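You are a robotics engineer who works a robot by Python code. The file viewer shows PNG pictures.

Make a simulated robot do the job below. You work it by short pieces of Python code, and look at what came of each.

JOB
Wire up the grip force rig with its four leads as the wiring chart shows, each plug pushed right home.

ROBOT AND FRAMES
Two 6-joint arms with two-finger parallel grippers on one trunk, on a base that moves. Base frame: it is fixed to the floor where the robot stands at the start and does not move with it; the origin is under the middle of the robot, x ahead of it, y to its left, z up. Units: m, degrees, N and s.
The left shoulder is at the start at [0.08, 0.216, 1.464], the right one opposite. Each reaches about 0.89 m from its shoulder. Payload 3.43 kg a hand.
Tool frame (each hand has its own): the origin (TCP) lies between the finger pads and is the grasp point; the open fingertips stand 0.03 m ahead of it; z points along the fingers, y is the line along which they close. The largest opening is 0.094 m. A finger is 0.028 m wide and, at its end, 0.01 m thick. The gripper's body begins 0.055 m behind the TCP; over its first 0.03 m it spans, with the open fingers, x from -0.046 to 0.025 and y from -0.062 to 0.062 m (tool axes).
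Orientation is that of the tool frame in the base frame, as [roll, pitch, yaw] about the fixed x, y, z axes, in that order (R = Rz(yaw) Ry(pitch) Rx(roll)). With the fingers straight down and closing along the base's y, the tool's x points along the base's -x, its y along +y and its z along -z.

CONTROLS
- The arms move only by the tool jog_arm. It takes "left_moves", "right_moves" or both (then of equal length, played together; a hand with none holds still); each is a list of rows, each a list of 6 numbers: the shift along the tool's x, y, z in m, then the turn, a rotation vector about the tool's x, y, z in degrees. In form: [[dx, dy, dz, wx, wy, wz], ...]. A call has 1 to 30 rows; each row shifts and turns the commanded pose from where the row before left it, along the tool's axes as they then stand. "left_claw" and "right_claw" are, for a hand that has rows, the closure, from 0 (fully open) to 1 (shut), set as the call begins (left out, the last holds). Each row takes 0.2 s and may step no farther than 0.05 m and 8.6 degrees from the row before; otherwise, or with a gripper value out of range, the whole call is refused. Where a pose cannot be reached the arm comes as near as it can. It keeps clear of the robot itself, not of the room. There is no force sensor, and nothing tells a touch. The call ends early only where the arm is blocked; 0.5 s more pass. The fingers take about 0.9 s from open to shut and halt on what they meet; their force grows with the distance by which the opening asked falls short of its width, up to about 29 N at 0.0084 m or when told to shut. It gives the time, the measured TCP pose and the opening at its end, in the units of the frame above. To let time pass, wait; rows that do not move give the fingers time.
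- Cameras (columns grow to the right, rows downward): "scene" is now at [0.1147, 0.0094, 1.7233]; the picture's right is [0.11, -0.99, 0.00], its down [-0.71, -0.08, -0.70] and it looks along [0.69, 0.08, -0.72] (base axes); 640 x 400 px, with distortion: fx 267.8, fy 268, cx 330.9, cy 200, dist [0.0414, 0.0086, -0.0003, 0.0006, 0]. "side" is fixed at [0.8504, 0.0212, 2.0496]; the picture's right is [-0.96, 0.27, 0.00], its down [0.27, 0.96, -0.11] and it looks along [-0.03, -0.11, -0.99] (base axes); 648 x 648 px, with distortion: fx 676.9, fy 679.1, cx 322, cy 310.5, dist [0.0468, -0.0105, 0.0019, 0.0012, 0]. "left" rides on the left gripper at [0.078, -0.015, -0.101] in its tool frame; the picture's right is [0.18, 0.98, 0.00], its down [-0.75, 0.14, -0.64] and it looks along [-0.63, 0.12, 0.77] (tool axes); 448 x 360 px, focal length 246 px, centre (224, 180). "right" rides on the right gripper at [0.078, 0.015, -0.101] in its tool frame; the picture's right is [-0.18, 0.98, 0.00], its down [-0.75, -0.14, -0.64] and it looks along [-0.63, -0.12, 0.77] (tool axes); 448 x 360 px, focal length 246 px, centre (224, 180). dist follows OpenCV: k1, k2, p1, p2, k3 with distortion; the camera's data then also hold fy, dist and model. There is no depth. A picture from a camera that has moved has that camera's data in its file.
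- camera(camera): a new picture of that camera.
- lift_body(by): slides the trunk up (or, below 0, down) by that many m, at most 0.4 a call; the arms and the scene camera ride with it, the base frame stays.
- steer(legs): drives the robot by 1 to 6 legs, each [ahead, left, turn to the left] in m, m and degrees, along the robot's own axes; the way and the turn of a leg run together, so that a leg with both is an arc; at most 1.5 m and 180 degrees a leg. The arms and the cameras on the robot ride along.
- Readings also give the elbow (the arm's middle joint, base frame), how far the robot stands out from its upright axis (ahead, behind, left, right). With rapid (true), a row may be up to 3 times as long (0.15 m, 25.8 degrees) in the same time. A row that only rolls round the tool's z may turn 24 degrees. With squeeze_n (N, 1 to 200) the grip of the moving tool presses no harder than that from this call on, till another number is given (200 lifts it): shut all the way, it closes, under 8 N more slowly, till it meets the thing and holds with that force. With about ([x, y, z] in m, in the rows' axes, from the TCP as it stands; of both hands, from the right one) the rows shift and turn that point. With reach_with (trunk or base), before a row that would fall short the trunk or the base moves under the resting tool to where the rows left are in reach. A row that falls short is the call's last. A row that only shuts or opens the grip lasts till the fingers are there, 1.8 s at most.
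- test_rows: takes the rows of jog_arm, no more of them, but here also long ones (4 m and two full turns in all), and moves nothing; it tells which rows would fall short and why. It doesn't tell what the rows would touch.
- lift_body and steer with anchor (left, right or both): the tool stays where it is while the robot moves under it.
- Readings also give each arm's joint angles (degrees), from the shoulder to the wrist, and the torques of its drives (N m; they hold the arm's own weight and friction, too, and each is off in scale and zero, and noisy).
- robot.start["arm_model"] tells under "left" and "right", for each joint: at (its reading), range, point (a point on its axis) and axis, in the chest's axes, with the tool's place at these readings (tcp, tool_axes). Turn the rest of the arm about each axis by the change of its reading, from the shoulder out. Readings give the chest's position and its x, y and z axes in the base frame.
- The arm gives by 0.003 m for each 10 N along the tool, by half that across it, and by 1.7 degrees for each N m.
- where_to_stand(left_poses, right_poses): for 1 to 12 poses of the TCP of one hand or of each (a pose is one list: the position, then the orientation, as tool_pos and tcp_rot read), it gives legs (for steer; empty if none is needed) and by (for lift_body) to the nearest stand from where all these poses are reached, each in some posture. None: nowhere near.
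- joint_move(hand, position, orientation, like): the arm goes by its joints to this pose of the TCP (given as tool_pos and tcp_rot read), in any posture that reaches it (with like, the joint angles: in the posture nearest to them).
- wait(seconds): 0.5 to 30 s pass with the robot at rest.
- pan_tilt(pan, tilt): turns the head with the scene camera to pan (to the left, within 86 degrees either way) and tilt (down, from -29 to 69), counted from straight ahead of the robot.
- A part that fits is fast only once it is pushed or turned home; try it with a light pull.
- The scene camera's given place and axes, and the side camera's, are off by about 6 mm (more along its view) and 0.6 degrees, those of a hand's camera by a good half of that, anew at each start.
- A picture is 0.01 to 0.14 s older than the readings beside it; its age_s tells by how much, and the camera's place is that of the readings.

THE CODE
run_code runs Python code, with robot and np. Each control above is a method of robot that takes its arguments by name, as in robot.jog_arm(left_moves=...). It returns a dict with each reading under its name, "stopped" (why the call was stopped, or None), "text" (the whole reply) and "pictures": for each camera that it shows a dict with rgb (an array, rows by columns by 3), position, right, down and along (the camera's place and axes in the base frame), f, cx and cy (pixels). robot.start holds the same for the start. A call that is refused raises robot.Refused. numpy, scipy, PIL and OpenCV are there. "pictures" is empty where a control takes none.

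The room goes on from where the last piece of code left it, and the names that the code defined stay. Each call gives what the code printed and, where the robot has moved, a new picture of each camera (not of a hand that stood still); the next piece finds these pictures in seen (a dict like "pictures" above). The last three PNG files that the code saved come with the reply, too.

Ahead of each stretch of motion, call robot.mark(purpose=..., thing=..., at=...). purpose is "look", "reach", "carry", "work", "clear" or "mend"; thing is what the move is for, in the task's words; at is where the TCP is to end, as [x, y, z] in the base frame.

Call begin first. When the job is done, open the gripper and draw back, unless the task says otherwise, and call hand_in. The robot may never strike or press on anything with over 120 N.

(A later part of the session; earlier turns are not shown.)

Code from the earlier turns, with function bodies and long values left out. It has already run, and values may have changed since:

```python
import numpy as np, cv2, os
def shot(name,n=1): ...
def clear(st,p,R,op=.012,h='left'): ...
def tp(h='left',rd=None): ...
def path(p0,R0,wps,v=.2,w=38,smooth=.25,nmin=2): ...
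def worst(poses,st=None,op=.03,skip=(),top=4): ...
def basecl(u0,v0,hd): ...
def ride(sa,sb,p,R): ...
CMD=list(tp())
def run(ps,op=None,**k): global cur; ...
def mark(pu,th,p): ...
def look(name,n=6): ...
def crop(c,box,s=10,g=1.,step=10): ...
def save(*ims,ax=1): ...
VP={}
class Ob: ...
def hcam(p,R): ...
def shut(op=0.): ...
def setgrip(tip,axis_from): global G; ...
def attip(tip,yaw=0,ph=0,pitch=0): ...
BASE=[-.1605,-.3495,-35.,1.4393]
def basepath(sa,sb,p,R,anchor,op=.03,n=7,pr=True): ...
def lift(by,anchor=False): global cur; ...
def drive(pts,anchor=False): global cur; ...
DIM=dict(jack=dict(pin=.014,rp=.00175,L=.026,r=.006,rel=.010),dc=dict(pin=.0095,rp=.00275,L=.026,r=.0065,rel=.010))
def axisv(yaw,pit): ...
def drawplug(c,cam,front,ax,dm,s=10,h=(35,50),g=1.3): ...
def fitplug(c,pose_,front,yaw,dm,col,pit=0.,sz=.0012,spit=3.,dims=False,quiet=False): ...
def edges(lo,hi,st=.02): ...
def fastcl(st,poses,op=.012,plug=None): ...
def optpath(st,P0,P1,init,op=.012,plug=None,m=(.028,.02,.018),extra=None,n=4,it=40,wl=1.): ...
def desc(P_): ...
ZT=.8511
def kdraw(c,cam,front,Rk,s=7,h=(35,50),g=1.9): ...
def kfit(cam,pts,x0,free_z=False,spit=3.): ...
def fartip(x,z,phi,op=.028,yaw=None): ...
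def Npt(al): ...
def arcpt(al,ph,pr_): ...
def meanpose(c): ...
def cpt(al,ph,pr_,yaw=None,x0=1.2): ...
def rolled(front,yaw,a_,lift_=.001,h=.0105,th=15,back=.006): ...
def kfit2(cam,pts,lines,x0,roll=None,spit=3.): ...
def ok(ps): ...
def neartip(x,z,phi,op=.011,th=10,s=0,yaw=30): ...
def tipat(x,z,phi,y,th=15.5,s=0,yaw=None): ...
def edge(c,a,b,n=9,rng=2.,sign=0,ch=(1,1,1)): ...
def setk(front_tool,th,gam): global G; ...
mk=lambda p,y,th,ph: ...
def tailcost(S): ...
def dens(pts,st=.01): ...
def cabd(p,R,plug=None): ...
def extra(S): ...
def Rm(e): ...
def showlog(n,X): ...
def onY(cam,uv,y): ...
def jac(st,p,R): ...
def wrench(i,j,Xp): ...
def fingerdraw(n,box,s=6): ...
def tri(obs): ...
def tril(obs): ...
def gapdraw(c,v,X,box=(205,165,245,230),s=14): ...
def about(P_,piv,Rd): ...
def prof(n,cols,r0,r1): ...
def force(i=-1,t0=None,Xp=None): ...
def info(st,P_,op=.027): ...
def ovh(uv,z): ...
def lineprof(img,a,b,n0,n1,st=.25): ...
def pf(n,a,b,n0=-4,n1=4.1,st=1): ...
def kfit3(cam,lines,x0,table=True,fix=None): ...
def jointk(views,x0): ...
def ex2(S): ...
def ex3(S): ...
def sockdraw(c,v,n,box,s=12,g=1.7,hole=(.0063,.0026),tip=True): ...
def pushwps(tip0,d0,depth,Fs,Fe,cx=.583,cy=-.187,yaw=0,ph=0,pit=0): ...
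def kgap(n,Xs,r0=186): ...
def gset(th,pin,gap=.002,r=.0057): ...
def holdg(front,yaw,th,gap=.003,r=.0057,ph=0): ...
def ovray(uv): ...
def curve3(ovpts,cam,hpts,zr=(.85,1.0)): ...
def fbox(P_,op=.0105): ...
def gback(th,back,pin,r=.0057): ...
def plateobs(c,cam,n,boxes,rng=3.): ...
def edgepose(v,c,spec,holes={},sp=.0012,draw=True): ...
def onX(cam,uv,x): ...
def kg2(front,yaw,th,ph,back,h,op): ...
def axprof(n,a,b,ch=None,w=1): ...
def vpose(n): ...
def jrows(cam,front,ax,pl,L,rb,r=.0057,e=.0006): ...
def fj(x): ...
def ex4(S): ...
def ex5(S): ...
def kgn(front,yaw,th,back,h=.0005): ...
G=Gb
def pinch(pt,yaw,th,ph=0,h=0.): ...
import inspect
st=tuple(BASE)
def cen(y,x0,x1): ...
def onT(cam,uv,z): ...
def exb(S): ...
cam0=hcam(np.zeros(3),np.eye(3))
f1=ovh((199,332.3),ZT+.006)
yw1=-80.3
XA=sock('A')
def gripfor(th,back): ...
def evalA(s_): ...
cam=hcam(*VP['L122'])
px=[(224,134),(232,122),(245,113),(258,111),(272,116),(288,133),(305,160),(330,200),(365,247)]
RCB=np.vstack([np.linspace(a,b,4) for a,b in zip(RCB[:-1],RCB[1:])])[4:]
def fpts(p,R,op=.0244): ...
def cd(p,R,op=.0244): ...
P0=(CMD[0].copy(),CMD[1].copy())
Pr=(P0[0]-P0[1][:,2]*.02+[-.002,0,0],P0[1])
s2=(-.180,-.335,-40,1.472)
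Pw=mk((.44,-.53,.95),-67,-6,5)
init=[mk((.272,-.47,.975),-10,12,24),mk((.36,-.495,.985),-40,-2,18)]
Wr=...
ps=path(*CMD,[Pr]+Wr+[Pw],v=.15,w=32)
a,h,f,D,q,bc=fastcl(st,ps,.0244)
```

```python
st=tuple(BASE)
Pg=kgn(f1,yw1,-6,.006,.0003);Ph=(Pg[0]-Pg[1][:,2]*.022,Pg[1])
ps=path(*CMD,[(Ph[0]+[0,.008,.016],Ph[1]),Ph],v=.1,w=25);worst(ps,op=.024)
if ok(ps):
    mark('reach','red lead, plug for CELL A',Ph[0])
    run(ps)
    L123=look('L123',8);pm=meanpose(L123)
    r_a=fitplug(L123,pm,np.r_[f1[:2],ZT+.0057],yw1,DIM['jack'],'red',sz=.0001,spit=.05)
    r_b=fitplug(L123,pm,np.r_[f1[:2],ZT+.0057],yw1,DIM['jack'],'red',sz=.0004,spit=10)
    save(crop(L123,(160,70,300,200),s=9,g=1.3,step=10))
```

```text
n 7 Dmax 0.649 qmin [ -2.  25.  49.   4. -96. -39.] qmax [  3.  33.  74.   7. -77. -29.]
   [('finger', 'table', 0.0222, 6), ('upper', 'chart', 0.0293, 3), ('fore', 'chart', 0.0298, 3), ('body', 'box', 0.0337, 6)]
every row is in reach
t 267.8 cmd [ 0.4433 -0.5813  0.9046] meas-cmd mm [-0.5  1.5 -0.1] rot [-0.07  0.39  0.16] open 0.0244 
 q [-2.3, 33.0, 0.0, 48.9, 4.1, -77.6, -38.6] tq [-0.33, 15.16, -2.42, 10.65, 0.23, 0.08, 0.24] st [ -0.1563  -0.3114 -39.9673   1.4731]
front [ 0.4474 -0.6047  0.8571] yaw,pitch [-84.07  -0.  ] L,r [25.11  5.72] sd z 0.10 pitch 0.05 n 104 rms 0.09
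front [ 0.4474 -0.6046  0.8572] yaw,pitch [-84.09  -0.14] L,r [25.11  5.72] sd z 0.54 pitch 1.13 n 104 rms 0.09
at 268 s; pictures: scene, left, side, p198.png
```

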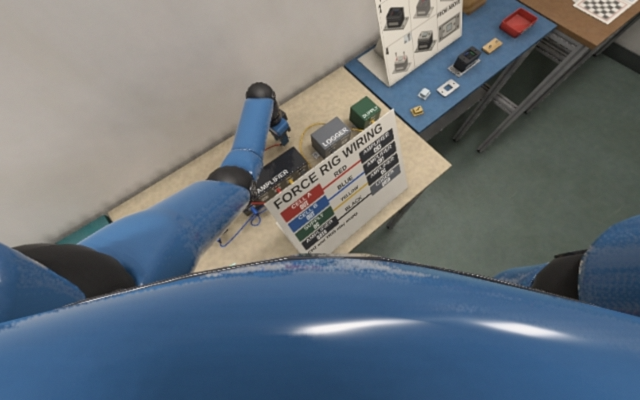

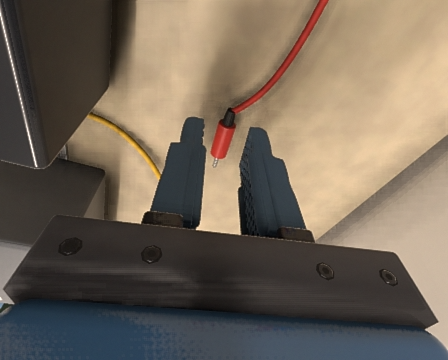

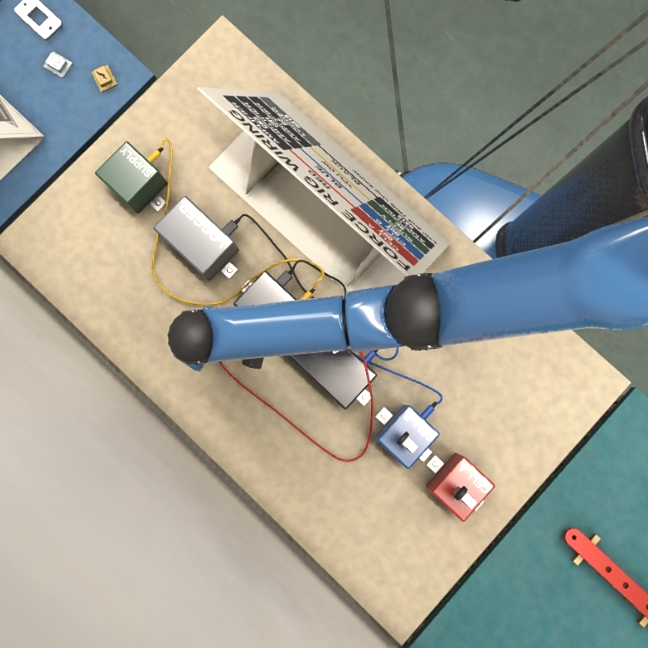

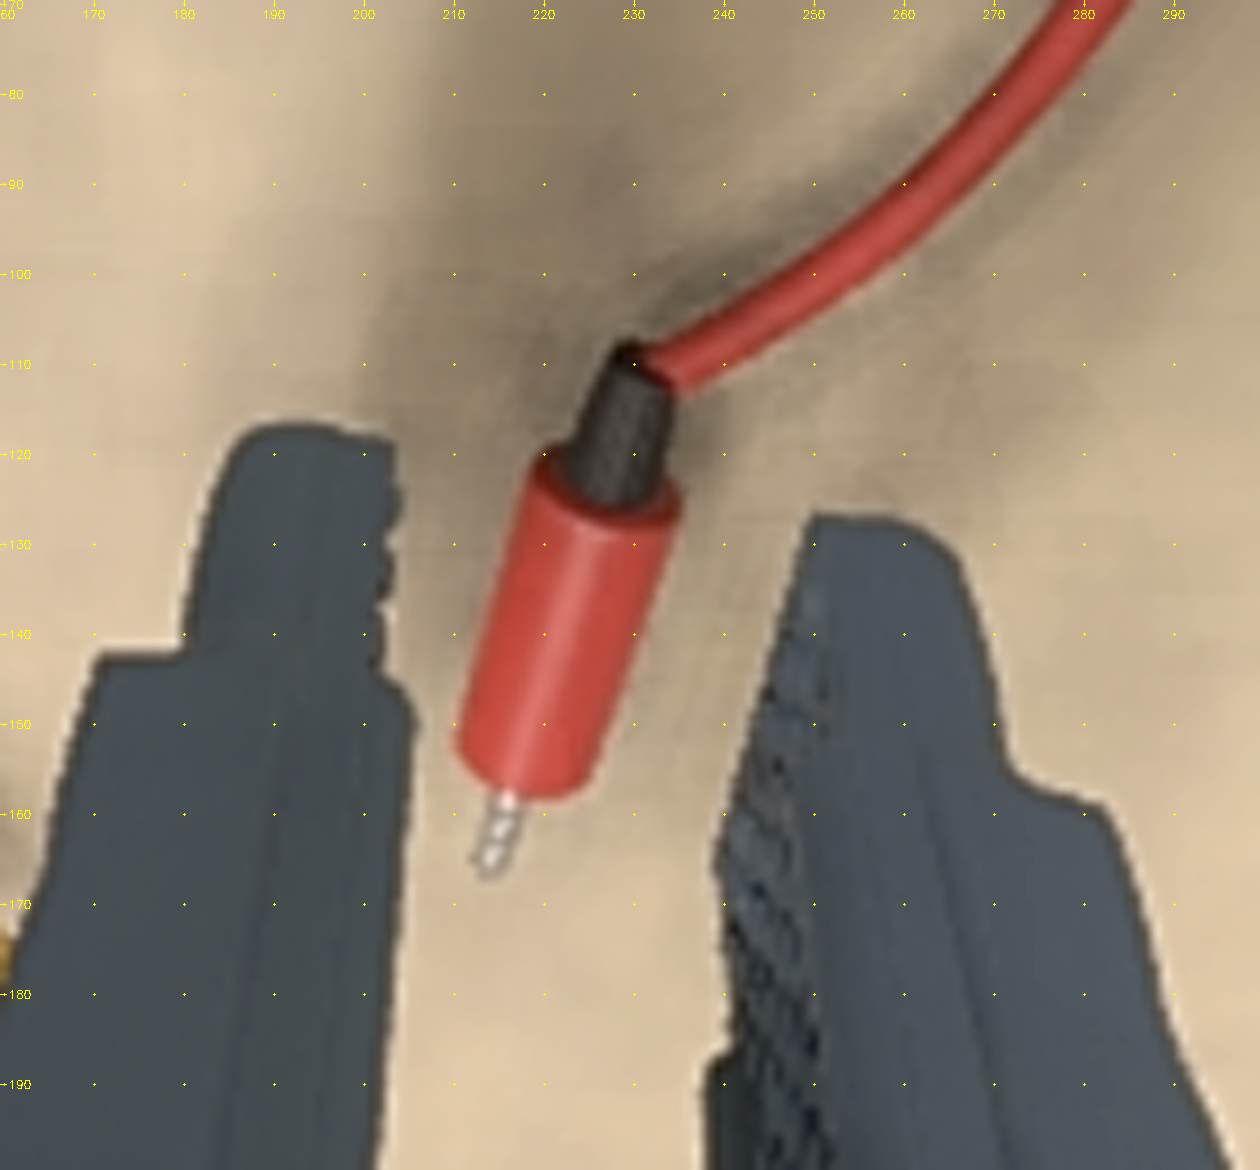

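```python
f1,yw1=r_a[0],r_a[1]
Pg=kgn(f1,yw1,-5,.0062,.0002);off=pm[0]-CMD[0];print(off*1000,desc(Pg),info(st,Pg,.0244))
Pc=(Pg[0]-np.array([off[0],off[1],.0004]),Pg[1])
ps=path(*CMD,[(Pc[0]-Pc[1][:,2]*.012,Pc[1]),Pc],v=.04,w=15)
worst(ps,op=.0244)
if ok(ps):
    mark('reach','red lead, plug for CELL A',Pc[0])
    run(ps)
    L124=look('L124',8);pm=meanpose(L124)
    r_a=fitplug(L124,pm,f1,yw1,DIM['jack'],'red',sz=.0001,spit=.05)
    r_b=fitplug(L124,pm,f1,yw1,DIM['jack'],'red',sz=.005,spit=.05)
    print('front in tool',(f1-pm[0])@pm[1],(r_a[0]-pm[0])@pm[1],(r_b[0]-pm[0])@pm[1],'tip height',min((pm[0]+pm[1]@[x_,0,.03])[2] for x_ in(-.014,.014))-ZT)
    save(crop(L124,(160,80,300,220),s=9,g=1.3,step=10))
```

```text
[-0.3835  1.8379 -0.274 ] ([0.445, -0.582, 0.882], 'yaw -84 th -5 ph -0') D 0.667 q [ -3.  37.  38.   3. -71. -43.] body 0.262 self True [(0.0222, 'body', 'box'), (0.04, 'finger', 'box')]
n 5 Dmax 0.668 qmin [ -3.  33.  38.   3. -77. -42.] qmax [ -3.  37.  48.   4. -71. -39.]
   [('finger', 'table', -0.0002, 4), ('body', 'box', 0.0224, 4), ('upper', 'chart', 0.0356, 0), ('fore', 'chart', 0.0357, 0)]
every row is in reach
t 269.0 cmd [ 0.4454 -0.5839  0.882 ] meas-cmd mm [-0.7 -0.8  0.8] rot [ 0.08  0.21 -0.04] open 0.0244 
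 q [-2.5, 36.8, 0.0, 38.2, 3.6, -71.4, -42.6] tq [-0.09, 15.51, -2.67, 9.75, 0.24, 0.13, 0.06] st [ -0.1565  -0.3115 -39.9673   1.4731]
front [ 0.4485 -0.606   0.8571] yaw,pitch [-84.2  -0. ] L,r [25.15  5.66] sd z 0.10 pitch 0.05 n 112 rms 0.13
front [ 0.4483 -0.6051  0.8582] yaw,pitch [-84.21  -0.  ] L,r [25.12  5.6 ] sd z 1.02 pitch 0.05 n 111 rms 0.13
front in tool [-0.0193 -0.0001  0.0275] [-0.0207  0.0009  0.0277] [-0.0199  0.0007  0.0265] tip height 0.0007144095911384429
at 269 s; pictures: scene, left, side, p199.png
```

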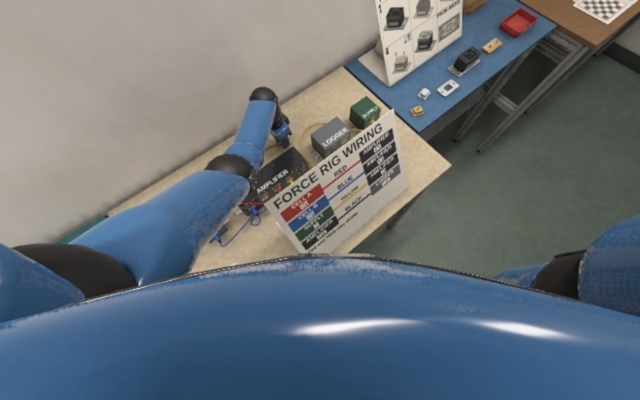

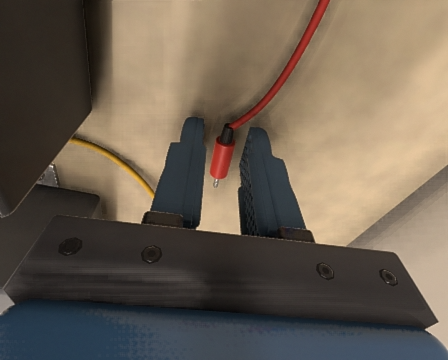

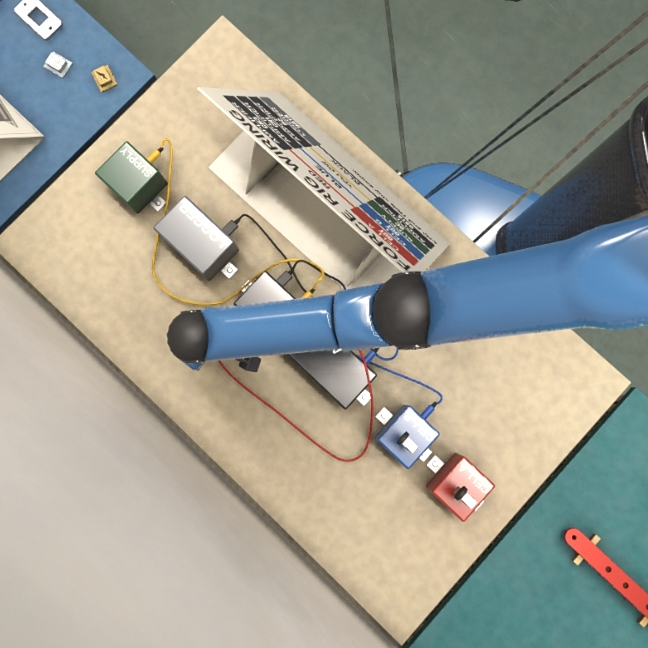

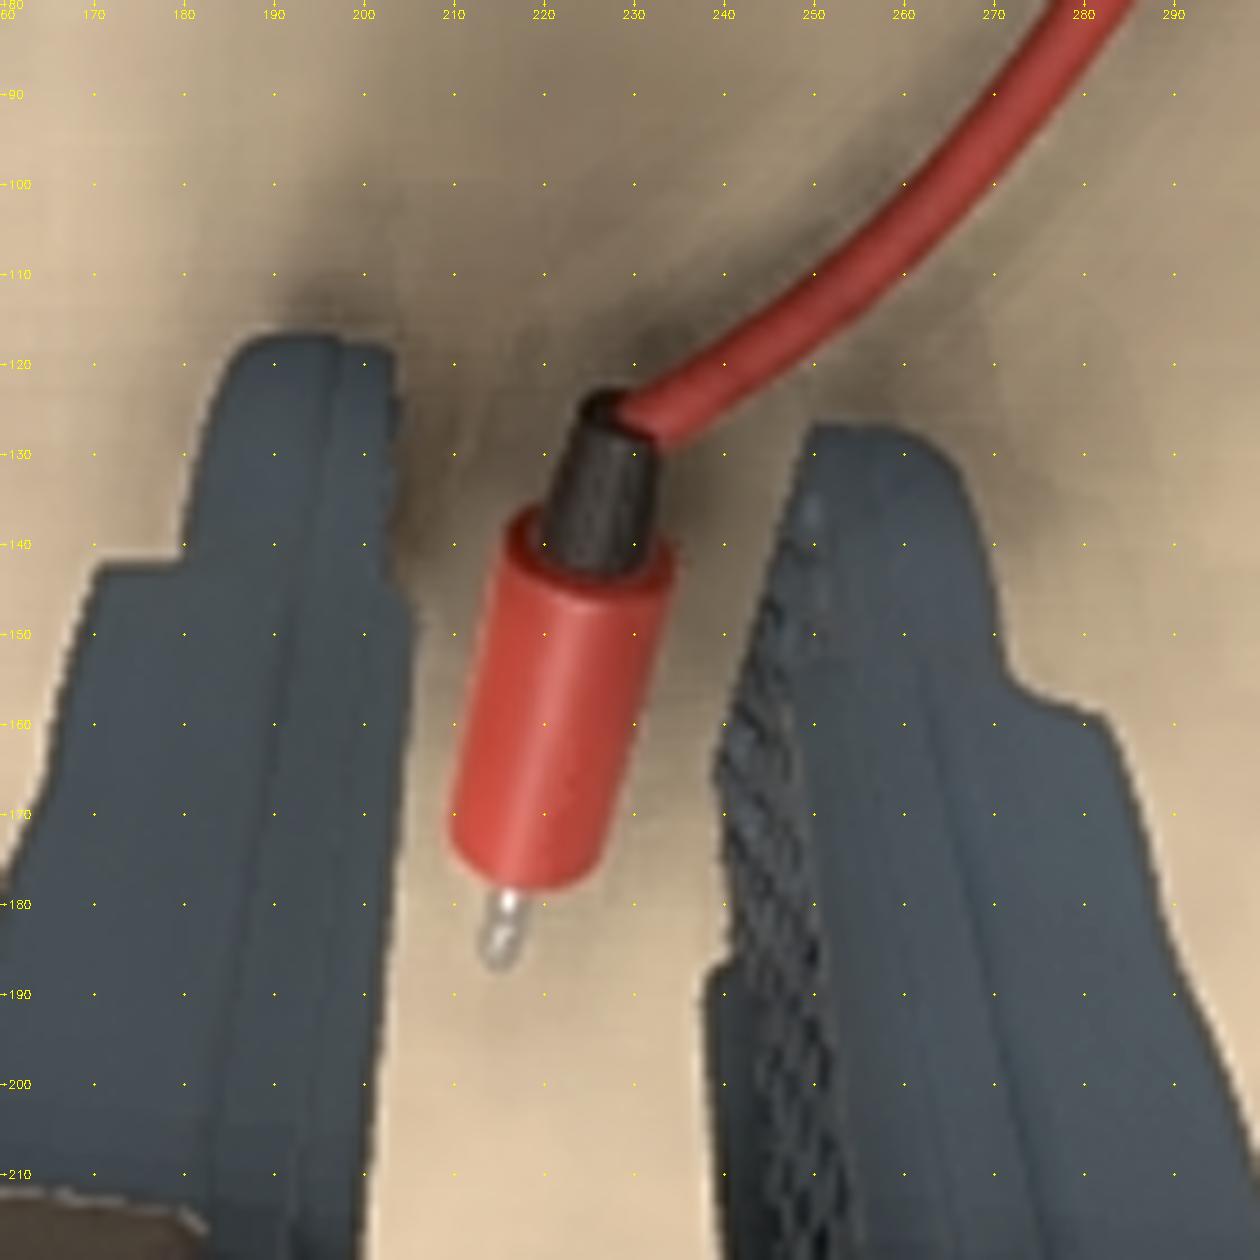

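```python
shut()
L125=look('L125',8);pm2=meanpose(L125)
fr=np.array([-.0202,0,.0270]);ax_=axisv(yw1,0)@pm[1];ax_[1]=0;ax_/=np.linalg.norm(ax_)
print(fr,ax_,(pm2[0]-pm[0])*1000)
setgrip(fr+.0137*ax_,fr);Gr1=G;KP=np.array([G[0]-G[1][:,0]*d for d in(0,.02,.039,.055)])
save(drawplug(L124,cam0,fr+[0,.0007,0],ax_,DIM['jack']),drawplug(L125,cam0,fr,ax_,DIM['jack']))
```

```text
t 269.7 cmd [ 0.4454 -0.5839  0.882 ] meas-cmd mm [-0.5 -1.   1.2] rot [ 0.08  0.21 -0.04] open 0.0104 
 q [-2.5, 36.8, 0.0, 38.1, 3.6, -71.4, -42.6] tq [-0.61, 15.21, -2.57, 8.89, 0.24, 0.04, 0.08] st [ -0.1566  -0.3114 -39.9673   1.4731]
[-0.0202  0.      0.027 ] [-0.9963  0.      0.0854] [-0.1481  0.0952 -0.0705]
at 270 s; pictures: scene, left, side, p200.png
```

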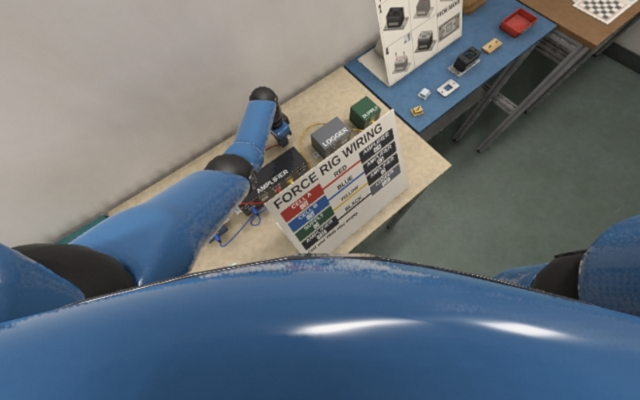

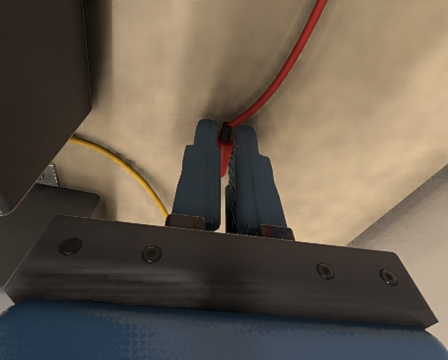

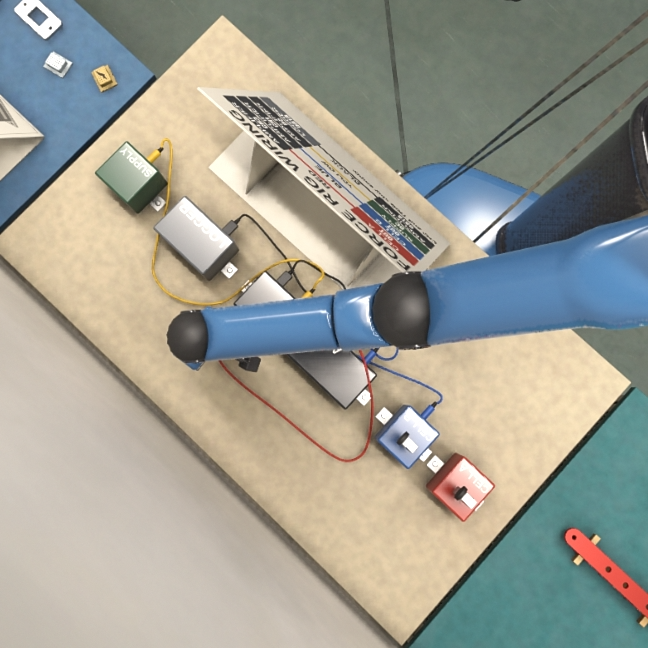

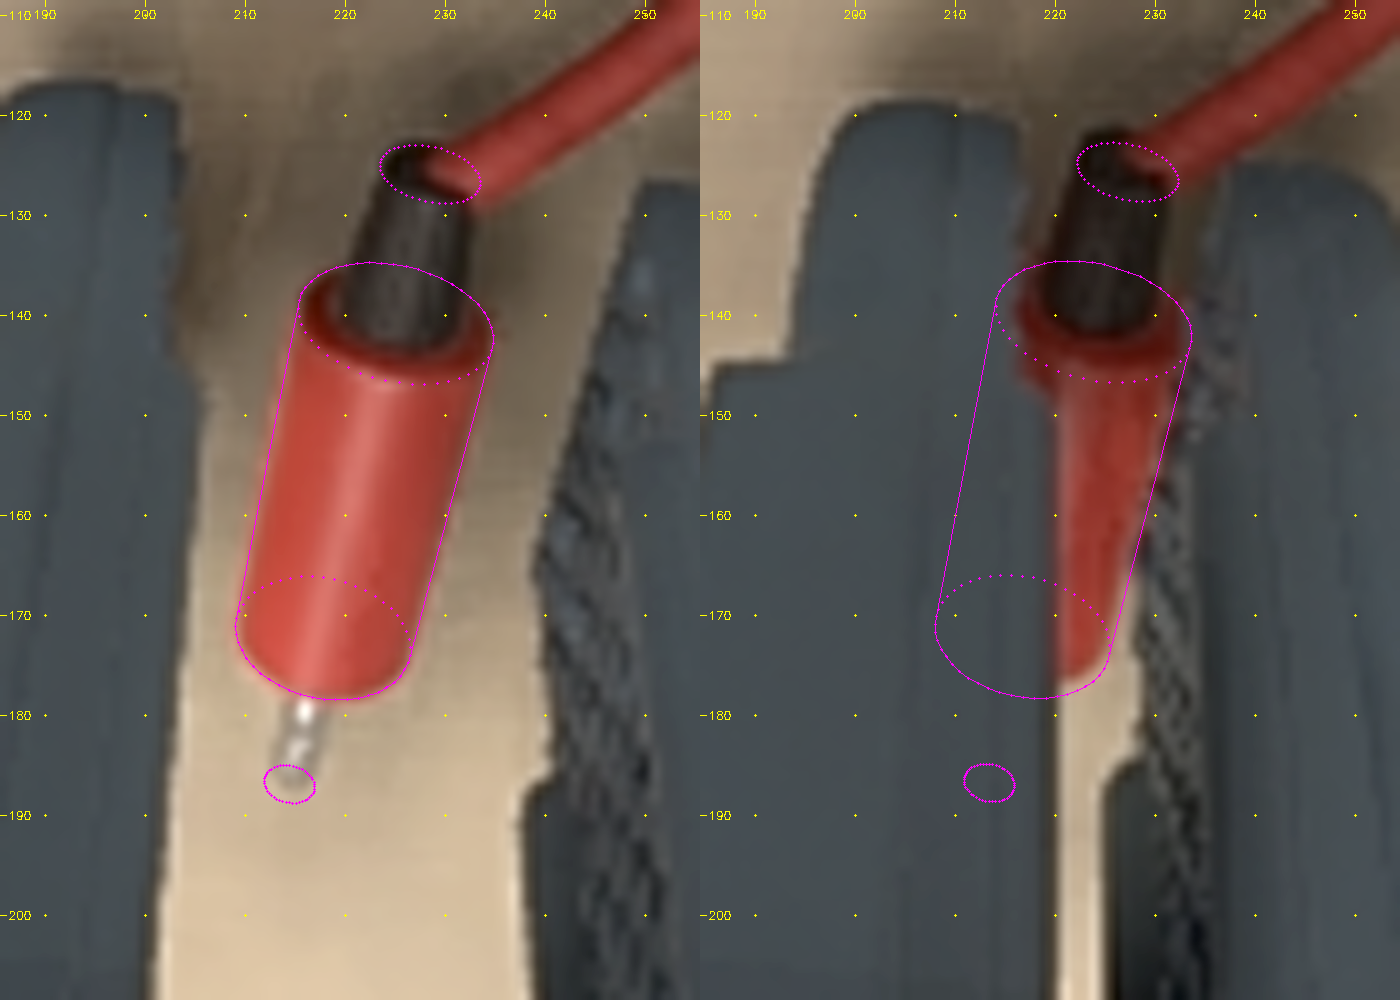

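```python
fr=np.array([-.0196,0,.0272]);setgrip(fr+.0137*ax_,fr);Gr1=G;KP=np.array([G[0]-G[1][:,0]*d for d in(0,.02,.039,.055)])
s2=(-.182,-.338,-40,BASE[3]);print(basecl(*s2[:3]),evalA(s2))
for p in((.262,-.29,1.02),(.25,-.27,1.0),(.25,-.29,1.0),(.27,-.31,1.03)):
    for yw,th,ph in((-10,-8,22),(-10,-15,15),(0,-15,10),(0,-8,25),(-20,-12,15)):
        P=mk(p,yw,th,ph);P2=ride(tuple(BASE),s2,*P);print(p,(yw,th,ph),info(st,P,.0105),'|',clear(s2,*P2,.0105)[1][0])
```

```text
(np.float64(0.06185166521731525), np.float64(0.05520511524750346), np.float64(0.027644758358555288)) (1.16, 25, 0.015, 0.108, [86.0, -9.0, 103.0, 22.0, -109.0, -41.0])
(0.262, -0.29, 1.02) (-10, -8, 22) D 0.334 q [  36.  -22.  134.   23. -105.    3.] body 0.064 self False [(0.0489, 'finger', 'bar'), (0.0585, 'body', 'bar')] | (0.0565, 'body', 'chart')
(0.262, -0.29, 1.02) (-10, -15, 15) D 0.317 q [ 29. -27. 138.  14. -95.   6.] body 0.062 self False [(0.0493, 'finger', 'bar'), (0.0673, 'finger', 'box')] | (0.0478, 'body', 'chart')
(0.262, -0.29, 1.02) (0, -15, 10) D 0.312 q [ 20. -27. 139.   4. -94.  22.] body 0.079 self False [(0.0516, 'finger', 'bar'), (0.0668, 'finger', 'box')] | (0.0348, 'body', 'chart')
(0.262, -0.29, 1.02) (0, -8, 25) D 0.330 q [ 38. -25. 135.  25. -99.  10.] body 0.052 self False [(0.0511, 'finger', 'bar'), (0.0625, 'body', 'bar')] | (0.0561, 'body', 'chart')
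(0.262, -0.29, 1.02) (-20, -12, 15) D 0.327 q [  31.  -23.  136.   17. -103.   -4.] body 0.069 self False [(0.0481, 'finger', 'bar'), (0.0641, 'body', 'bar')] | (0.054, 'body', 'chart')
(0.25, -0.27, 1.0) (-10, -8, 22) D 0.343 q [  42.  -25.  133.   24. -102.   -4.] body 0.044 self False [(0.0469, 'finger', 'box'), (0.0522, 'body', 'bar')] | (0.0701, 'finger', 'box')
(0.25, -0.27, 1.0) (-10, -15, 15) D 0.326 q [ 35. -30. 136.  16. -91.  -1.] body 0.038 self False [(0.0474, 'finger', 'box'), (0.053, 'finger', 'bar')] | (0.066, 'body', 'chart')
(0.25, -0.27, 1.0) (0, -15, 10) D 0.320 q [ 26. -31. 137.   6. -89.  16.] body 0.057 self False [(0.0485, 'finger', 'box'), (0.052, 'finger', 'bar')] | (0.0542, 'body', 'chart')
(0.25, -0.27, 1.0) (0, -8, 25) D 0.340 q [ 44. -28. 133.  26. -98.   3.] body 0.030 self False [(0.0467, 'finger', 'box'), (0.0572, 'finger', 'bar')] | (0.0701, 'finger', 'box')
(0.25, -0.27, 1.0) (-20, -12, 15) D 0.335 q [  37.  -27.  134.   18. -100.  -11.] body 0.048 self False [(0.0473, 'finger', 'box'), (0.0502, 'finger', 'bar')] | (0.0695, 'finger', 'box')
(0.25, -0.29, 1.0) (-10, -8, 22) D 0.344 q [  36.  -25.  133.   23. -100.    1.] body 0.054 self False [(0.0519, 'body', 'bar'), (0.0542, 'finger', 'box')] | (0.0564, 'body', 'chart')
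(0.25, -0.29, 1.0) (-10, -15, 15) D 0.327 q [ 28. -30. 136.  14. -90.   6.] body 0.055 self False [(0.0532, 'finger', 'box'), (0.0585, 'finger', 'bar')] | (0.0477, 'body', 'chart')
(0.25, -0.29, 1.0) (0, -15, 10) D 0.323 q [ 19. -30. 137.   4. -89.  23.] body 0.077 self False [(0.0519, 'finger', 'box'), (0.0609, 'finger', 'bar')] | (0.0348, 'body', 'chart')
(0.25, -0.29, 1.0) (0, -8, 25) D 0.340 q [ 38. -28. 133.  24. -95.   9.] body 0.042 self False [(0.0535, 'finger', 'box'), (0.0579, 'block', 'bar')] | (0.056, 'body', 'chart')
(0.25, -0.29, 1.0) (-20, -12, 15) D 0.336 q [ 31. -26. 134.  17. -98.  -5.] body 0.061 self False [(0.0538, 'body', 'bar'), (0.0546, 'finger', 'box')] | (0.0539, 'body', 'chart')
(0.27, -0.31, 1.03) (-10, -8, 22) D 0.333 q [  31.  -20.  135.   23. -105.    8.] body 0.079 self False [(0.0589, 'finger', 'bar'), (0.0641, 'body', 'bar')] | (0.0418, 'body', 'chart')
(0.27, -0.31, 1.03) (-10, -15, 15) D 0.316 q [ 24. -24. 138.  13. -97.  12.] body 0.080 self False [(0.0595, 'finger', 'bar'), (0.0674, 'body', 'chart')] | (0.0305, 'body', 'chart')
(0.27, -0.31, 1.03) (0, -15, 10) D 0.313 q [ 16. -24. 139.   3. -97.  26.] body 0.095 self True [(0.0527, 'cam', 'chart'), (0.0585, 'body', 'chart')] | (0.021, 'body', 'chart')
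(0.27, -0.31, 1.03) (0, -8, 25) D 0.327 q [  32.  -23.  136.   24. -100.   16.] body 0.069 self False [(0.0591, 'finger', 'bar'), (0.0658, 'body', 'bar')] | (0.0423, 'body', 'chart')
(0.27, -0.31, 1.03) (-20, -12, 15) D 0.326 q [  26.  -20.  136.   16. -104.    1.] body 0.085 self True [(0.0601, 'finger', 'bar'), (0.072, 'body', 'bar')] | (0.0372, 'body', 'chart')
at 270 s; pictures: none, as the robot has not moved
```

```python
def bestori(s_,p):
    Ps=[(yw,th,ph) for yw in(-20,0,20) for th in(-15,-5,5,15) for ph in(-10,0,10,20,30)]
    a,h,f,D,q,bc=fastcl(s_,[mk(p,*o) for o in Ps],.0105,KP)
    sc=np.min([(bc-.083)/.01,(113+q[:,4])/3,(140-q[:,2])/3,(h-.005)/.01,(f-.005)/.008,(a-.005)/.01],0);i=sc.argmax();return round(float(sc[i]),1),Ps[i],float(bc[i].round(3))
for s_ in((-.182,-.338,-40,1.473),(-.20,-.34,-40,1.473),(-.20,-.36,-40,1.473),(-.19,-.36,-30,1.473),(-.21,-.33,-30,1.473),(-.23,-.33,-40,1.473)):
    print(s_,np.round(basecl(*s_[:3]),3),evalA(s_))
    for z in(.95,.99):
        print('   ',z,[bestori(s_,(.24,v,z)) for v in(-.31,-.26,-.21,-.16)])
```

```text
(-0.182, -0.338, -40, 1.473) [0.062 0.055 0.028] (1.16, 25, 0.015, 0.108, [86.0, -9.0, 103.0, 22.0, -109.0, -41.0])
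    0.95 [(1.8, (-20, -5, -10), 0.11), (1.4, (-20, 5, -10), 0.097), (0.3, (20, 5, -10), 0.086), (0.3, (-20, 15, -10), 0.086)]
    0.99 [(2.4, (-20, -15, -10), 0.108), (1.4, (20, -15, -10), 0.097), (-0.3, (-20, 5, -10), 0.08), (-0.7, (0, 5, -10), 0.076)]
(-0.2, -0.34, -40, 1.473) [0.071 0.073 0.046] (1.16, 25, 0.015, 0.122, [84.0, -6.0, 101.0, 22.0, -108.0, -39.0])
    0.95 [(1.8, (-20, -5, -10), 0.109), (1.8, (-20, 5, -10), 0.101), (0.8, (0, 5, -10), 0.091), (0.8, (20, 5, -10), 0.092)]
    0.99 [(2.2, (-20, -5, -10), 0.11), (1.5, (20, -15, -10), 0.098), (0.2, (-20, 5, -10), 0.089), (-0.4, (-20, 5, -10), 0.079)]
(-0.2, -0.36, -40, 1.473) [0.089 0.073 0.046] (1.16, 25, 0.015, 0.137, [87.0, -4.0, 99.0, 22.0, -109.0, -41.0])
    0.95 [(1.7, (-20, -5, -10), 0.1), (1.1, (-20, 5, -10), 0.094), (0.5, (20, 5, -10), 0.094), (1.0, (20, 5, -10), 0.093)]
    0.99 [(1.9, (-20, -5, -10), 0.102), (0.6, (20, -5, -10), 0.094), (0.1, (-20, 5, -10), 0.084), (-0.2, (0, 5, -10), 0.089)]
(-0.19, -0.36, -30, 1.473) [0.068 0.067 0.042] (1.34, 30, 0.021, 0.135, [73.0, -4.0, 97.0, 26.0, -109.0, -37.0])
    0.95 [(2.5, (20, 5, 10), 0.11), (1.8, (20, -5, -10), 0.115), (1.9, (-20, 5, -10), 0.104), (1.7, (0, 5, -10), 0.1)]
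    0.99 [(2.8, (-20, -15, 0), 0.111), (2.9, (20, -15, -10), 0.118), (1.5, (0, -5, -10), 0.098), (0.9, (20, -5, -10), 0.092)]
(-0.21, -0.33, -30, 1.473) [0.047 0.087 0.062] (1.82, 30, 0.021, 0.131, [67.0, -5.0, 98.0, 28.0, -106.0, -31.0])
    0.95 [(2.7, (20, 15, 20), 0.12), (2.5, (-20, -5, 10), 0.108), (2.0, (-20, -5, 20), 0.104), (2.5, (-20, 5, -10), 0.108)]
    0.99 [(3.8, (-20, -15, 0), 0.121), (3.9, (0, -15, -10), 0.122), (2.9, (20, -15, -10), 0.112), (1.8, (0, -5, -10), 0.101)]
(-0.23, -0.33, -40, 1.473) [0.074 0.103 0.076] (1.62, 30, 0.021, 0.15, [82.0, -2.0, 95.0, 27.0, -108.0, -35.0])
    0.95 [(2.5, (20, 5, 10), 0.108), (1.8, (20, -5, -10), 0.111), (1.9, (-20, 5, -10), 0.104), (1.6, (0, 5, -10), 0.106)]
    0.99 [(2.4, (-20, -15, -10), 0.109), (2.4, (20, -15, -10), 0.107), (1.2, (0, -5, -10), 0.095), (1.3, (20, -5, -10), 0.096)]
at 270 s; pictures: none, as the robot has not moved
```

```python
cor=[mk((.25,-.30,.985),0,-6,12),mk((.235,-.24,.975),8,-5,15),mk((.225,-.17,.95),10,-5,20),mk((.235,-.11,.92),3,-5,25),attip(XA+[-.005,0,0],0,25,0),attip(XA+[.02,0,0],0,25,0)]
res=[]
for hd in(-35,-30,-25,-20):
    for u0 in(-.19,-.21,-.23,-.25):
        for v0 in(-.33,-.35,-.37,-.39):
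            b=basecl(u0,v0,hd)
            if b[0]<.04: continue
            s_=(u0,v0,hd,BASE[3]);a,h,f,D,q,bc=fastcl(s_,cor,.0105)
            sc=min((bc.min()-.083)/.01,(113+q[:,4].min())/2.5,(a.min()-.005)/.01)
            res.append((round(float(sc),2),s_[:3],round(float(b[0]),3),float(bc.min().round(3)),float(q[:,4].min().round(0)),float(a.min().round(3))))
res.sort(reverse=True)
for r in res[:16]:print(r)
```

```text
(4.16, (-0.25, -0.39, -20), 0.102, 0.125, -102.0, 0.106)
(3.78, (-0.25, -0.37, -20), 0.083, 0.121, -102.0, 0.106)
(3.54, (-0.25, -0.35, -20), 0.065, 0.118, -101.0, 0.106)
(3.49, (-0.25, -0.39, -25), 0.112, 0.118, -103.0, 0.106)
(3.41, (-0.25, -0.33, -20), 0.046, 0.117, -100.0, 0.106)
(3.01, (-0.25, -0.37, -25), 0.094, 0.113, -102.0, 0.106)
(2.91, (-0.23, -0.39, -20), 0.095, 0.112, -103.0, 0.106)
(2.67, (-0.25, -0.35, -25), 0.076, 0.11, -102.0, 0.106)
(2.6, (-0.25, -0.39, -30), 0.119, 0.109, -105.0, 0.105)
(2.59, (-0.23, -0.37, -20), 0.076, 0.109, -102.0, 0.106)
(2.48, (-0.25, -0.33, -25), 0.058, 0.108, -101.0, 0.106)
(2.42, (-0.23, -0.35, -20), 0.057, 0.107, -101.0, 0.106)
(2.28, (-0.25, -0.37, -30), 0.101, 0.106, -104.0, 0.106)
(2.08, (-0.23, -0.39, -25), 0.103, 0.104, -104.0, 0.106)
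(1.79, (-0.25, -0.35, -30), 0.085, 0.101, -103.0, 0.106)
(1.68, (-0.25, -0.39, -35), 0.126, 0.1, -106.0, 0.102)
at 270 s; pictures: none, as the robot has not moved
```

```python
s3=(-.25,-.37,-22,BASE[3])
for Pl1 in (mk((.45,-.56,.975),-78,-6,4),mk((.46,-.55,.98),-75,-6,6),mk((.44,-.53,.985),-70,-6,6)):
    print(desc(Pl1),info(st,Pl1,.0105))
    for t in(.25,.5,.75,1):
        s_=tuple(np.array(BASE)*(1-t)+np.array(s3)*t);P=ride(tuple(BASE),s_,*Pl1);print('    ',desc(P),clear(s_,*P,.0105)[1][:2],np.round(basecl(*s_[:3]),3))
```

```text
([0.45, -0.56, 0.975], 'yaw -78 th -6 ph 4') D 0.613 q [  1.  31.  65.   7. -94. -38.] body 0.244 self True [(0.0366, 'upper', 'chart'), (0.0463, 'fore', 'chart')]
     ([0.444, -0.527, 0.975], 'yaw -74 th -6 ph 4') [(0.0365, 'fore', 'chart'), (0.0409, 'upper', 'chart')] [0.043 0.054 0.028]
     ([0.435, -0.492, 0.975], 'yaw -69 th -6 ph 4') [(0.0346, 'fore', 'chart'), (0.0457, 'finger', 'box')] [0.055 0.08  0.054]
     ([0.421, -0.456, 0.975], 'yaw -65 th -6 ph 4') [(0.0333, 'finger', 'box'), (0.04, 'fore', 'chart')] [0.073 0.106 0.081]
     ([0.404, -0.42, 0.975], 'yaw -60 th -6 ph 4') [(0.0203, 'finger', 'box'), (0.0485, 'fore', 'chart')] [0.088 0.133 0.11 ]
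([0.46, -0.55, 0.98], 'yaw -75 th -6 ph 6') D 0.615 q [  3.  32.  65.   8. -95. -37.] body 0.252 self True [(0.0443, 'upper', 'chart'), (0.0576, 'fore', 'chart')]
     ([0.453, -0.516, 0.98], 'yaw -71 th -6 ph 6') [(0.0472, 'upper', 'chart'), (0.0478, 'fore', 'chart')] [0.043 0.054 0.028]
     ([0.443, -0.481, 0.98], 'yaw -66 th -6 ph 6') [(0.045, 'fore', 'chart'), (0.0545, 'finger', 'box')] [0.055 0.08  0.054]
     ([0.429, -0.444, 0.98], 'yaw -62 th -6 ph 6') [(0.0417, 'finger', 'box'), (0.0508, 'fore', 'chart')] [0.073 0.106 0.081]
     ([0.41, -0.408, 0.98], 'yaw -57 th -6 ph 6') [(0.0281, 'finger', 'box'), (0.0602, 'fore', 'chart')] [0.088 0.133 0.11 ]
([0.44, -0.53, 0.985], 'yaw -70 th -6 ph 6') D 0.585 q [  3.  26.  75.   8. -99. -31.] body 0.227 self True [(0.038, 'upper', 'chart'), (0.0415, 'fore', 'chart')]
     ([0.432, -0.497, 0.985], 'yaw -66 th -6 ph 6') [(0.0378, 'fore', 'chart'), (0.0474, 'finger', 'box')] [0.043 0.054 0.028]
     ([0.42, -0.464, 0.985], 'yaw -61 th -6 ph 6') [(0.0384, 'finger', 'box'), (0.0417, 'fore', 'chart')] [0.055 0.08  0.054]
     ([0.404, -0.43, 0.985], 'yaw -57 th -6 ph 6') [(0.0297, 'finger', 'box'), (0.0488, 'fore', 'chart')] [0.073 0.106 0.081]
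     ([0.385, -0.395, 0.985], 'yaw -52 th -6 ph 6') [(0.0264, 'finger', 'box'), (0.059, 'fore', 'chart')] [0.088 0.133 0.11 ]
at 270 s; pictures: none, as the robot has not moved
```

```python
Pl1=mk((.457,-.552,.995),-75,-6,6)
ps=path(*CMD,[(CMD[0]+[.001,.004,.03],CMD[1]),Pl1],v=.13,w=25);worst(ps,op=.0105)
Pend=basepath(tuple(BASE),s3,*Pl1,False,op=.0105)
if ok(ps):
    mark('carry','red lead, plug for CELL A',Pend[0])
    run(ps)
    drive([s3[:3]])
    L126=look('L126',6);D30=shot('side',6)
    save(crop(D30,(170,250,520,540),s=4,g=1.3,step=20))
    print(desc(CMD),desc(meanpose(L126)))
```

```text
n 7 Dmax 0.664 qmin [ -3.  31.  40.   3. -98. -42.] qmax [  3.  36.  68.   8. -73. -36.]
   [('finger', 'table', 0.0056, 0), ('body', 'box', 0.025, 0), ('upper', 'chart', 0.0365, 2), ('fore', 'chart', 0.0409, 2)]
ride [ 0.408 -0.41   0.995] worst (0.0403, 'finger', 'box') Dmax 0.607 q6 -98 leg 0.026 rod 0.002
every row is in reach
t 271.5 cmd [ 0.457 -0.552  0.995] meas-cmd mm [0.6 0.1 1.1] rot [ 0.21  0.23 -0.35] open 0.0104 
 q [2.6, 31.7, 0.0, 67.5, 8.4, -98.3, -36.3] tq [-0.62, 15.18, -2.41, 9.75, 0.24, 0.04, 0.11] st [ -0.1564  -0.3114 -39.9673   1.4731]
drive t 273.6 None [ -0.2514  -0.3712 -21.7096   1.4723] [-0.805, 0.035] meas-cmd [0.6 1.4 0.2] [ 0.35  0.31 -0.38]
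([0.407, -0.408, 0.995], 'yaw -57 th -6 ph 6') ([0.407, -0.407, 0.995], 'yaw -57 th -6 ph 6')
at 274 s; pictures: scene, right, left, side, p201.png
```

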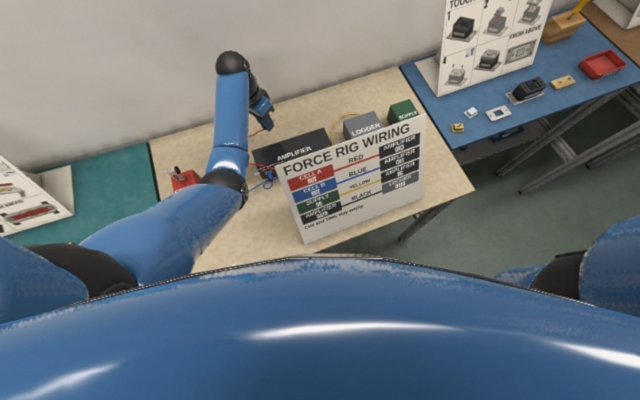

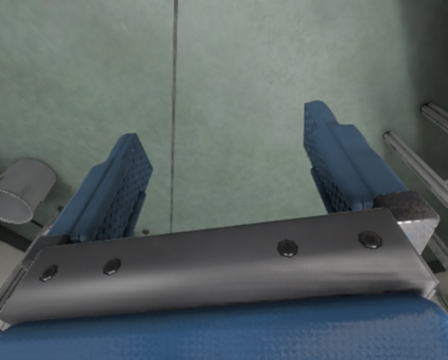

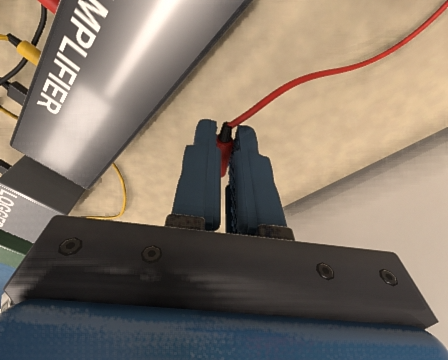

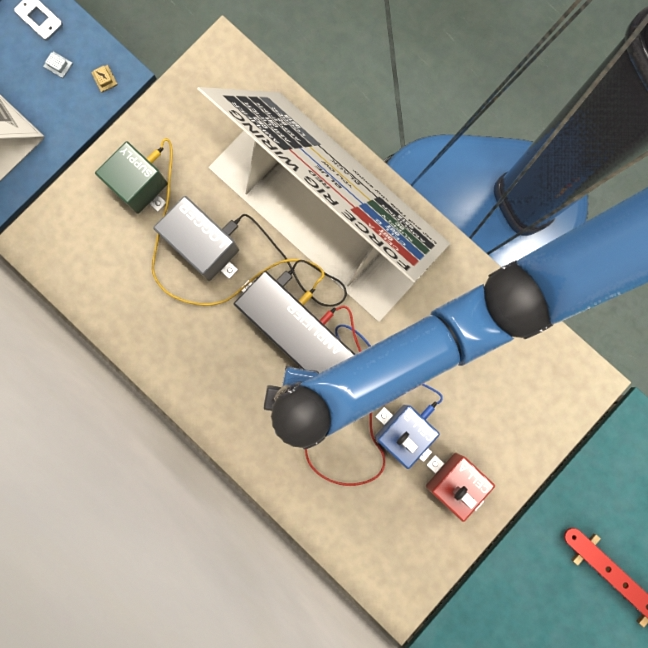

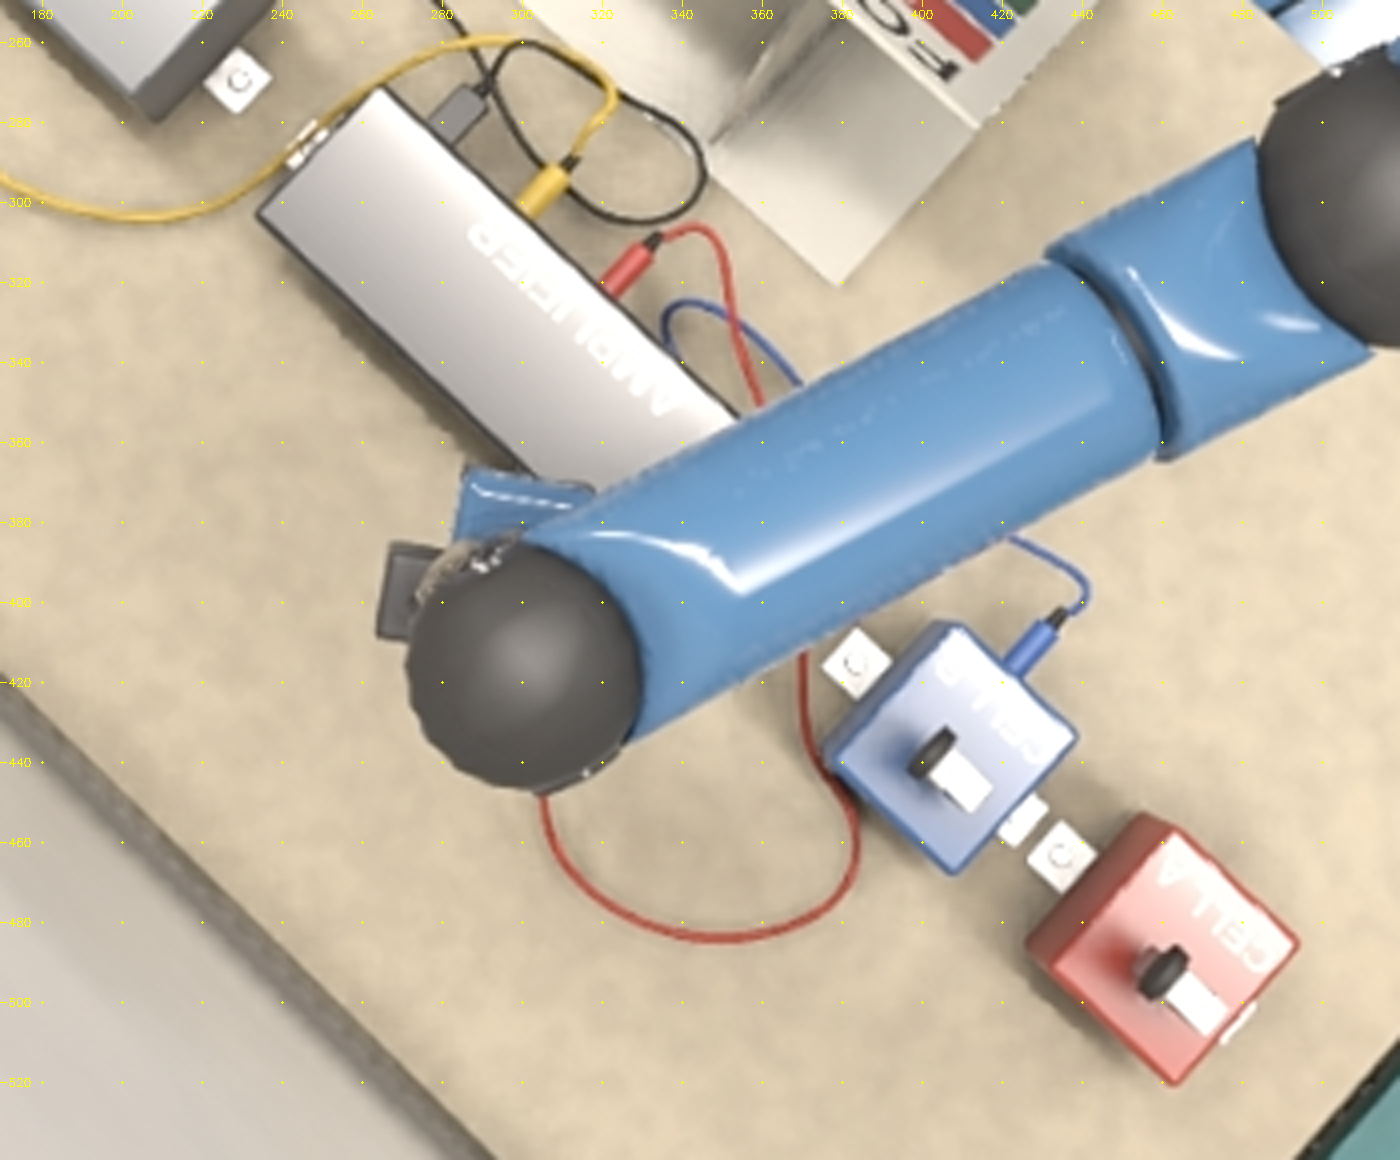

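```python
CMD[0]=CMD[0]+np.r_[(meanpose(L126)[0]-CMD[0])[:2],0]*0
st=tuple(BASE);print(st)
wp=[mk((.32,-.355,1.03),-32,-8,10),mk((.235,-.30,1.015),-8,-8,12),mk((.205,-.21,.985),8,-5,14),mk((.215,-.125,.955),10,-5,18)]
ps=path(*CMD,wp,v=.14,w=30);worst(ps,op=.0105)
a,h,f,D,q,bc=fastcl(st,ps,.0105,KP)
for p,x,qq in zip(ps,zip(a,h,f,bc),q):print(desc(p),np.round(x,3),qq.round(0))
for ph in(15,20,25,30):
    for d in(-.005,.0133):print(ph,d,info(st,attip(XA+[d,0,0],0,ph,0),.0105))
```

```text
(np.float64(-0.25142815326088674), np.float64(-0.3712342067892776), np.float64(-21.70957117590742), np.float64(1.4728999999999999))
n 18 Dmax 0.600 qmin [   3.  -10.   70.    9. -110.  -35.] qmax [ 47.  30. 121.  19. -99.   7.]
   [('finger', 'box', 0.0404, 0), ('body', 'chart', 0.0599, 8), ('fore', 'chart', 0.0607, 0), ('block', 'bar', 0.0667, 17)]
([0.402, -0.406, 0.997], 'yaw -55 th -6 ph 6') [0.061 0.093 0.04  0.246] [  3.  30.  70.   9. -99. -35.]
([0.388, -0.397, 1.003], 'yaw -51 th -7 ph 7') [0.063 0.093 0.044 0.232] [   3.   27.   76.    9. -101.  -31.]
([0.369, -0.385, 1.01], 'yaw -46 th -7 ph 8') [0.068 0.096 0.049 0.216] [   4.   23.   84.   10. -104.  -25.]
([0.349, -0.373, 1.018], 'yaw -40 th -8 ph 9') [0.074 0.087 0.056 0.2  ] [   5.   19.   91.   11. -107.  -20.]
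([0.33, -0.361, 1.025], 'yaw -35 th -8 ph 9') [0.082 0.081 0.063 0.186] [   6.   16.   98.   12. -109.  -14.]
([0.31, -0.349, 1.027], 'yaw -29 th -8 ph 10') [0.091 0.075 0.065 0.171] [   7.   12.  103.   13. -109.   -9.]
([0.29, -0.336, 1.025], 'yaw -24 th -8 ph 11') [0.099 0.071 0.063 0.156] [   8.    8.  108.   13. -109.   -5.]
([0.27, -0.323, 1.021], 'yaw -18 th -8 ph 11') [0.108 0.062 0.064 0.144] [  10.    3.  113.   12. -109.   -0.]
([0.25, -0.309, 1.017], 'yaw -12 th -8 ph 12') [0.117 0.06  0.067 0.134] [  11.   -1.  117.   12. -108.    4.]
([0.235, -0.293, 1.013], 'yaw -7 th -8 ph 12') [0.129 0.069 0.069 0.128] [  13.   -4.  119.   12. -107.    6.]
([0.225, -0.271, 1.005], 'yaw -3 th -7 ph 13') [0.145 0.081 0.064 0.124] [  17.   -7.  120.   13. -106.    7.]
([0.217, -0.247, 0.997], 'yaw 1 th -6 ph 13') [0.163 0.082 0.059 0.12 ] [  22.   -8.  121.   14. -105.    7.]
([0.21, -0.223, 0.989], 'yaw 5 th -6 ph 14') [0.182 0.085 0.058 0.114] [  27.  -10.  121.   14. -104.    5.]
([0.207, -0.198, 0.981], 'yaw 8 th -5 ph 15') [0.189 0.085 0.055 0.111] [  32.  -10.  119.   15. -104.    3.]
([0.209, -0.173, 0.972], 'yaw 9 th -5 ph 16') [0.179 0.079 0.051 0.112] [  37.   -9.  117.   17. -104.   -2.]
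([0.212, -0.149, 0.963], 'yaw 9 th -5 ph 17') [0.171 0.073 0.045 0.116] [  42.   -8.  114.   18. -103.   -6.]
([0.214, -0.131, 0.957], 'yaw 10 th -5 ph 18') [0.165 0.068 0.041 0.121] [  46.   -7.  111.   19. -103.   -9.]
([0.215, -0.125, 0.955], 'yaw 10 th -5 ph 18') [0.164 0.067 0.04  0.123] [  47.   -6.  110.   19. -103.  -10.]
15 -0.005 D 0.514 q [ 47.   2.  95.  16. -98. -23.] body 0.161 self True [(0.0236, 'finger', 'box'), (0.0272, 'block', 'bar')]
15 0.0133 D 0.526 q [ 46.   4.  92.  16. -98. -22.] body 0.175 self True [(0.0053, 'finger', 'box'), (0.0089, 'block', 'bar')]
20 -0.005 D 0.525 q [  50.    3.   92.   20. -100.  -24.] body 0.170 self True [(0.0236, 'finger', 'box'), (0.0275, 'block', 'bar')]
20 0.0133 D 0.537 q [ 48.   6.  89.  20. -99. -23.] body 0.183 self True [(0.0053, 'finger', 'box'), (0.0099, 'block', 'bar')]
25 -0.005 D 0.537 q [  52.    4.   89.   24. -101.  -26.] body 0.179 self True [(0.0236, 'finger', 'box'), (0.0297, 'block', 'bar')]
25 0.0133 D 0.548 q [  51.    7.   86.   25. -100.  -25.] body 0.193 self True [(0.0053, 'finger', 'box'), (0.015, 'block', 'bar')]
30 -0.005 D 0.550 q [  54.    6.   86.   29. -103.  -28.] body 0.190 self True [(0.0236, 'finger', 'box'), (0.0335, 'block', 'bar')]
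30 0.0133 D 0.561 q [  53.    9.   82.   29. -102.  -27.] body 0.203 self True [(0.0053, 'finger', 'box'), (0.0215, 'block', 'bar')]
at 274 s; pictures: none, as the robot has not moved
```

```python
if ok(ps):
    mark('carry','red lead, plug for CELL A',wp[-1][0])
    run(ps)
    L127=look('L127',6);D31=shot('side',6)
    save(crop(L127,(0,0,448,360),s=3,g=1.3,step=20))
    save(crop(D31,(290,280,580,540),s=5,g=1.3,step=20))
```

```text
every row is in reach
t 277.9 cmd [ 0.215 -0.125  0.955] meas-cmd mm [3.1 4.8 1.3] rot [ 0.33  0.22 -0.42] open 0.0104 
 q [47.2, -5.8, 0.0, 110.1, 18.8, -103.6, -10.5] tq [-0.59, 6.35, -2.65, 9.59, 0.5, 0.08, 0.18] st [ -0.2495  -0.3696 -21.7039   1.4734]
at 278 s; pictures: scene, left, side, p202.png, p203.png
```

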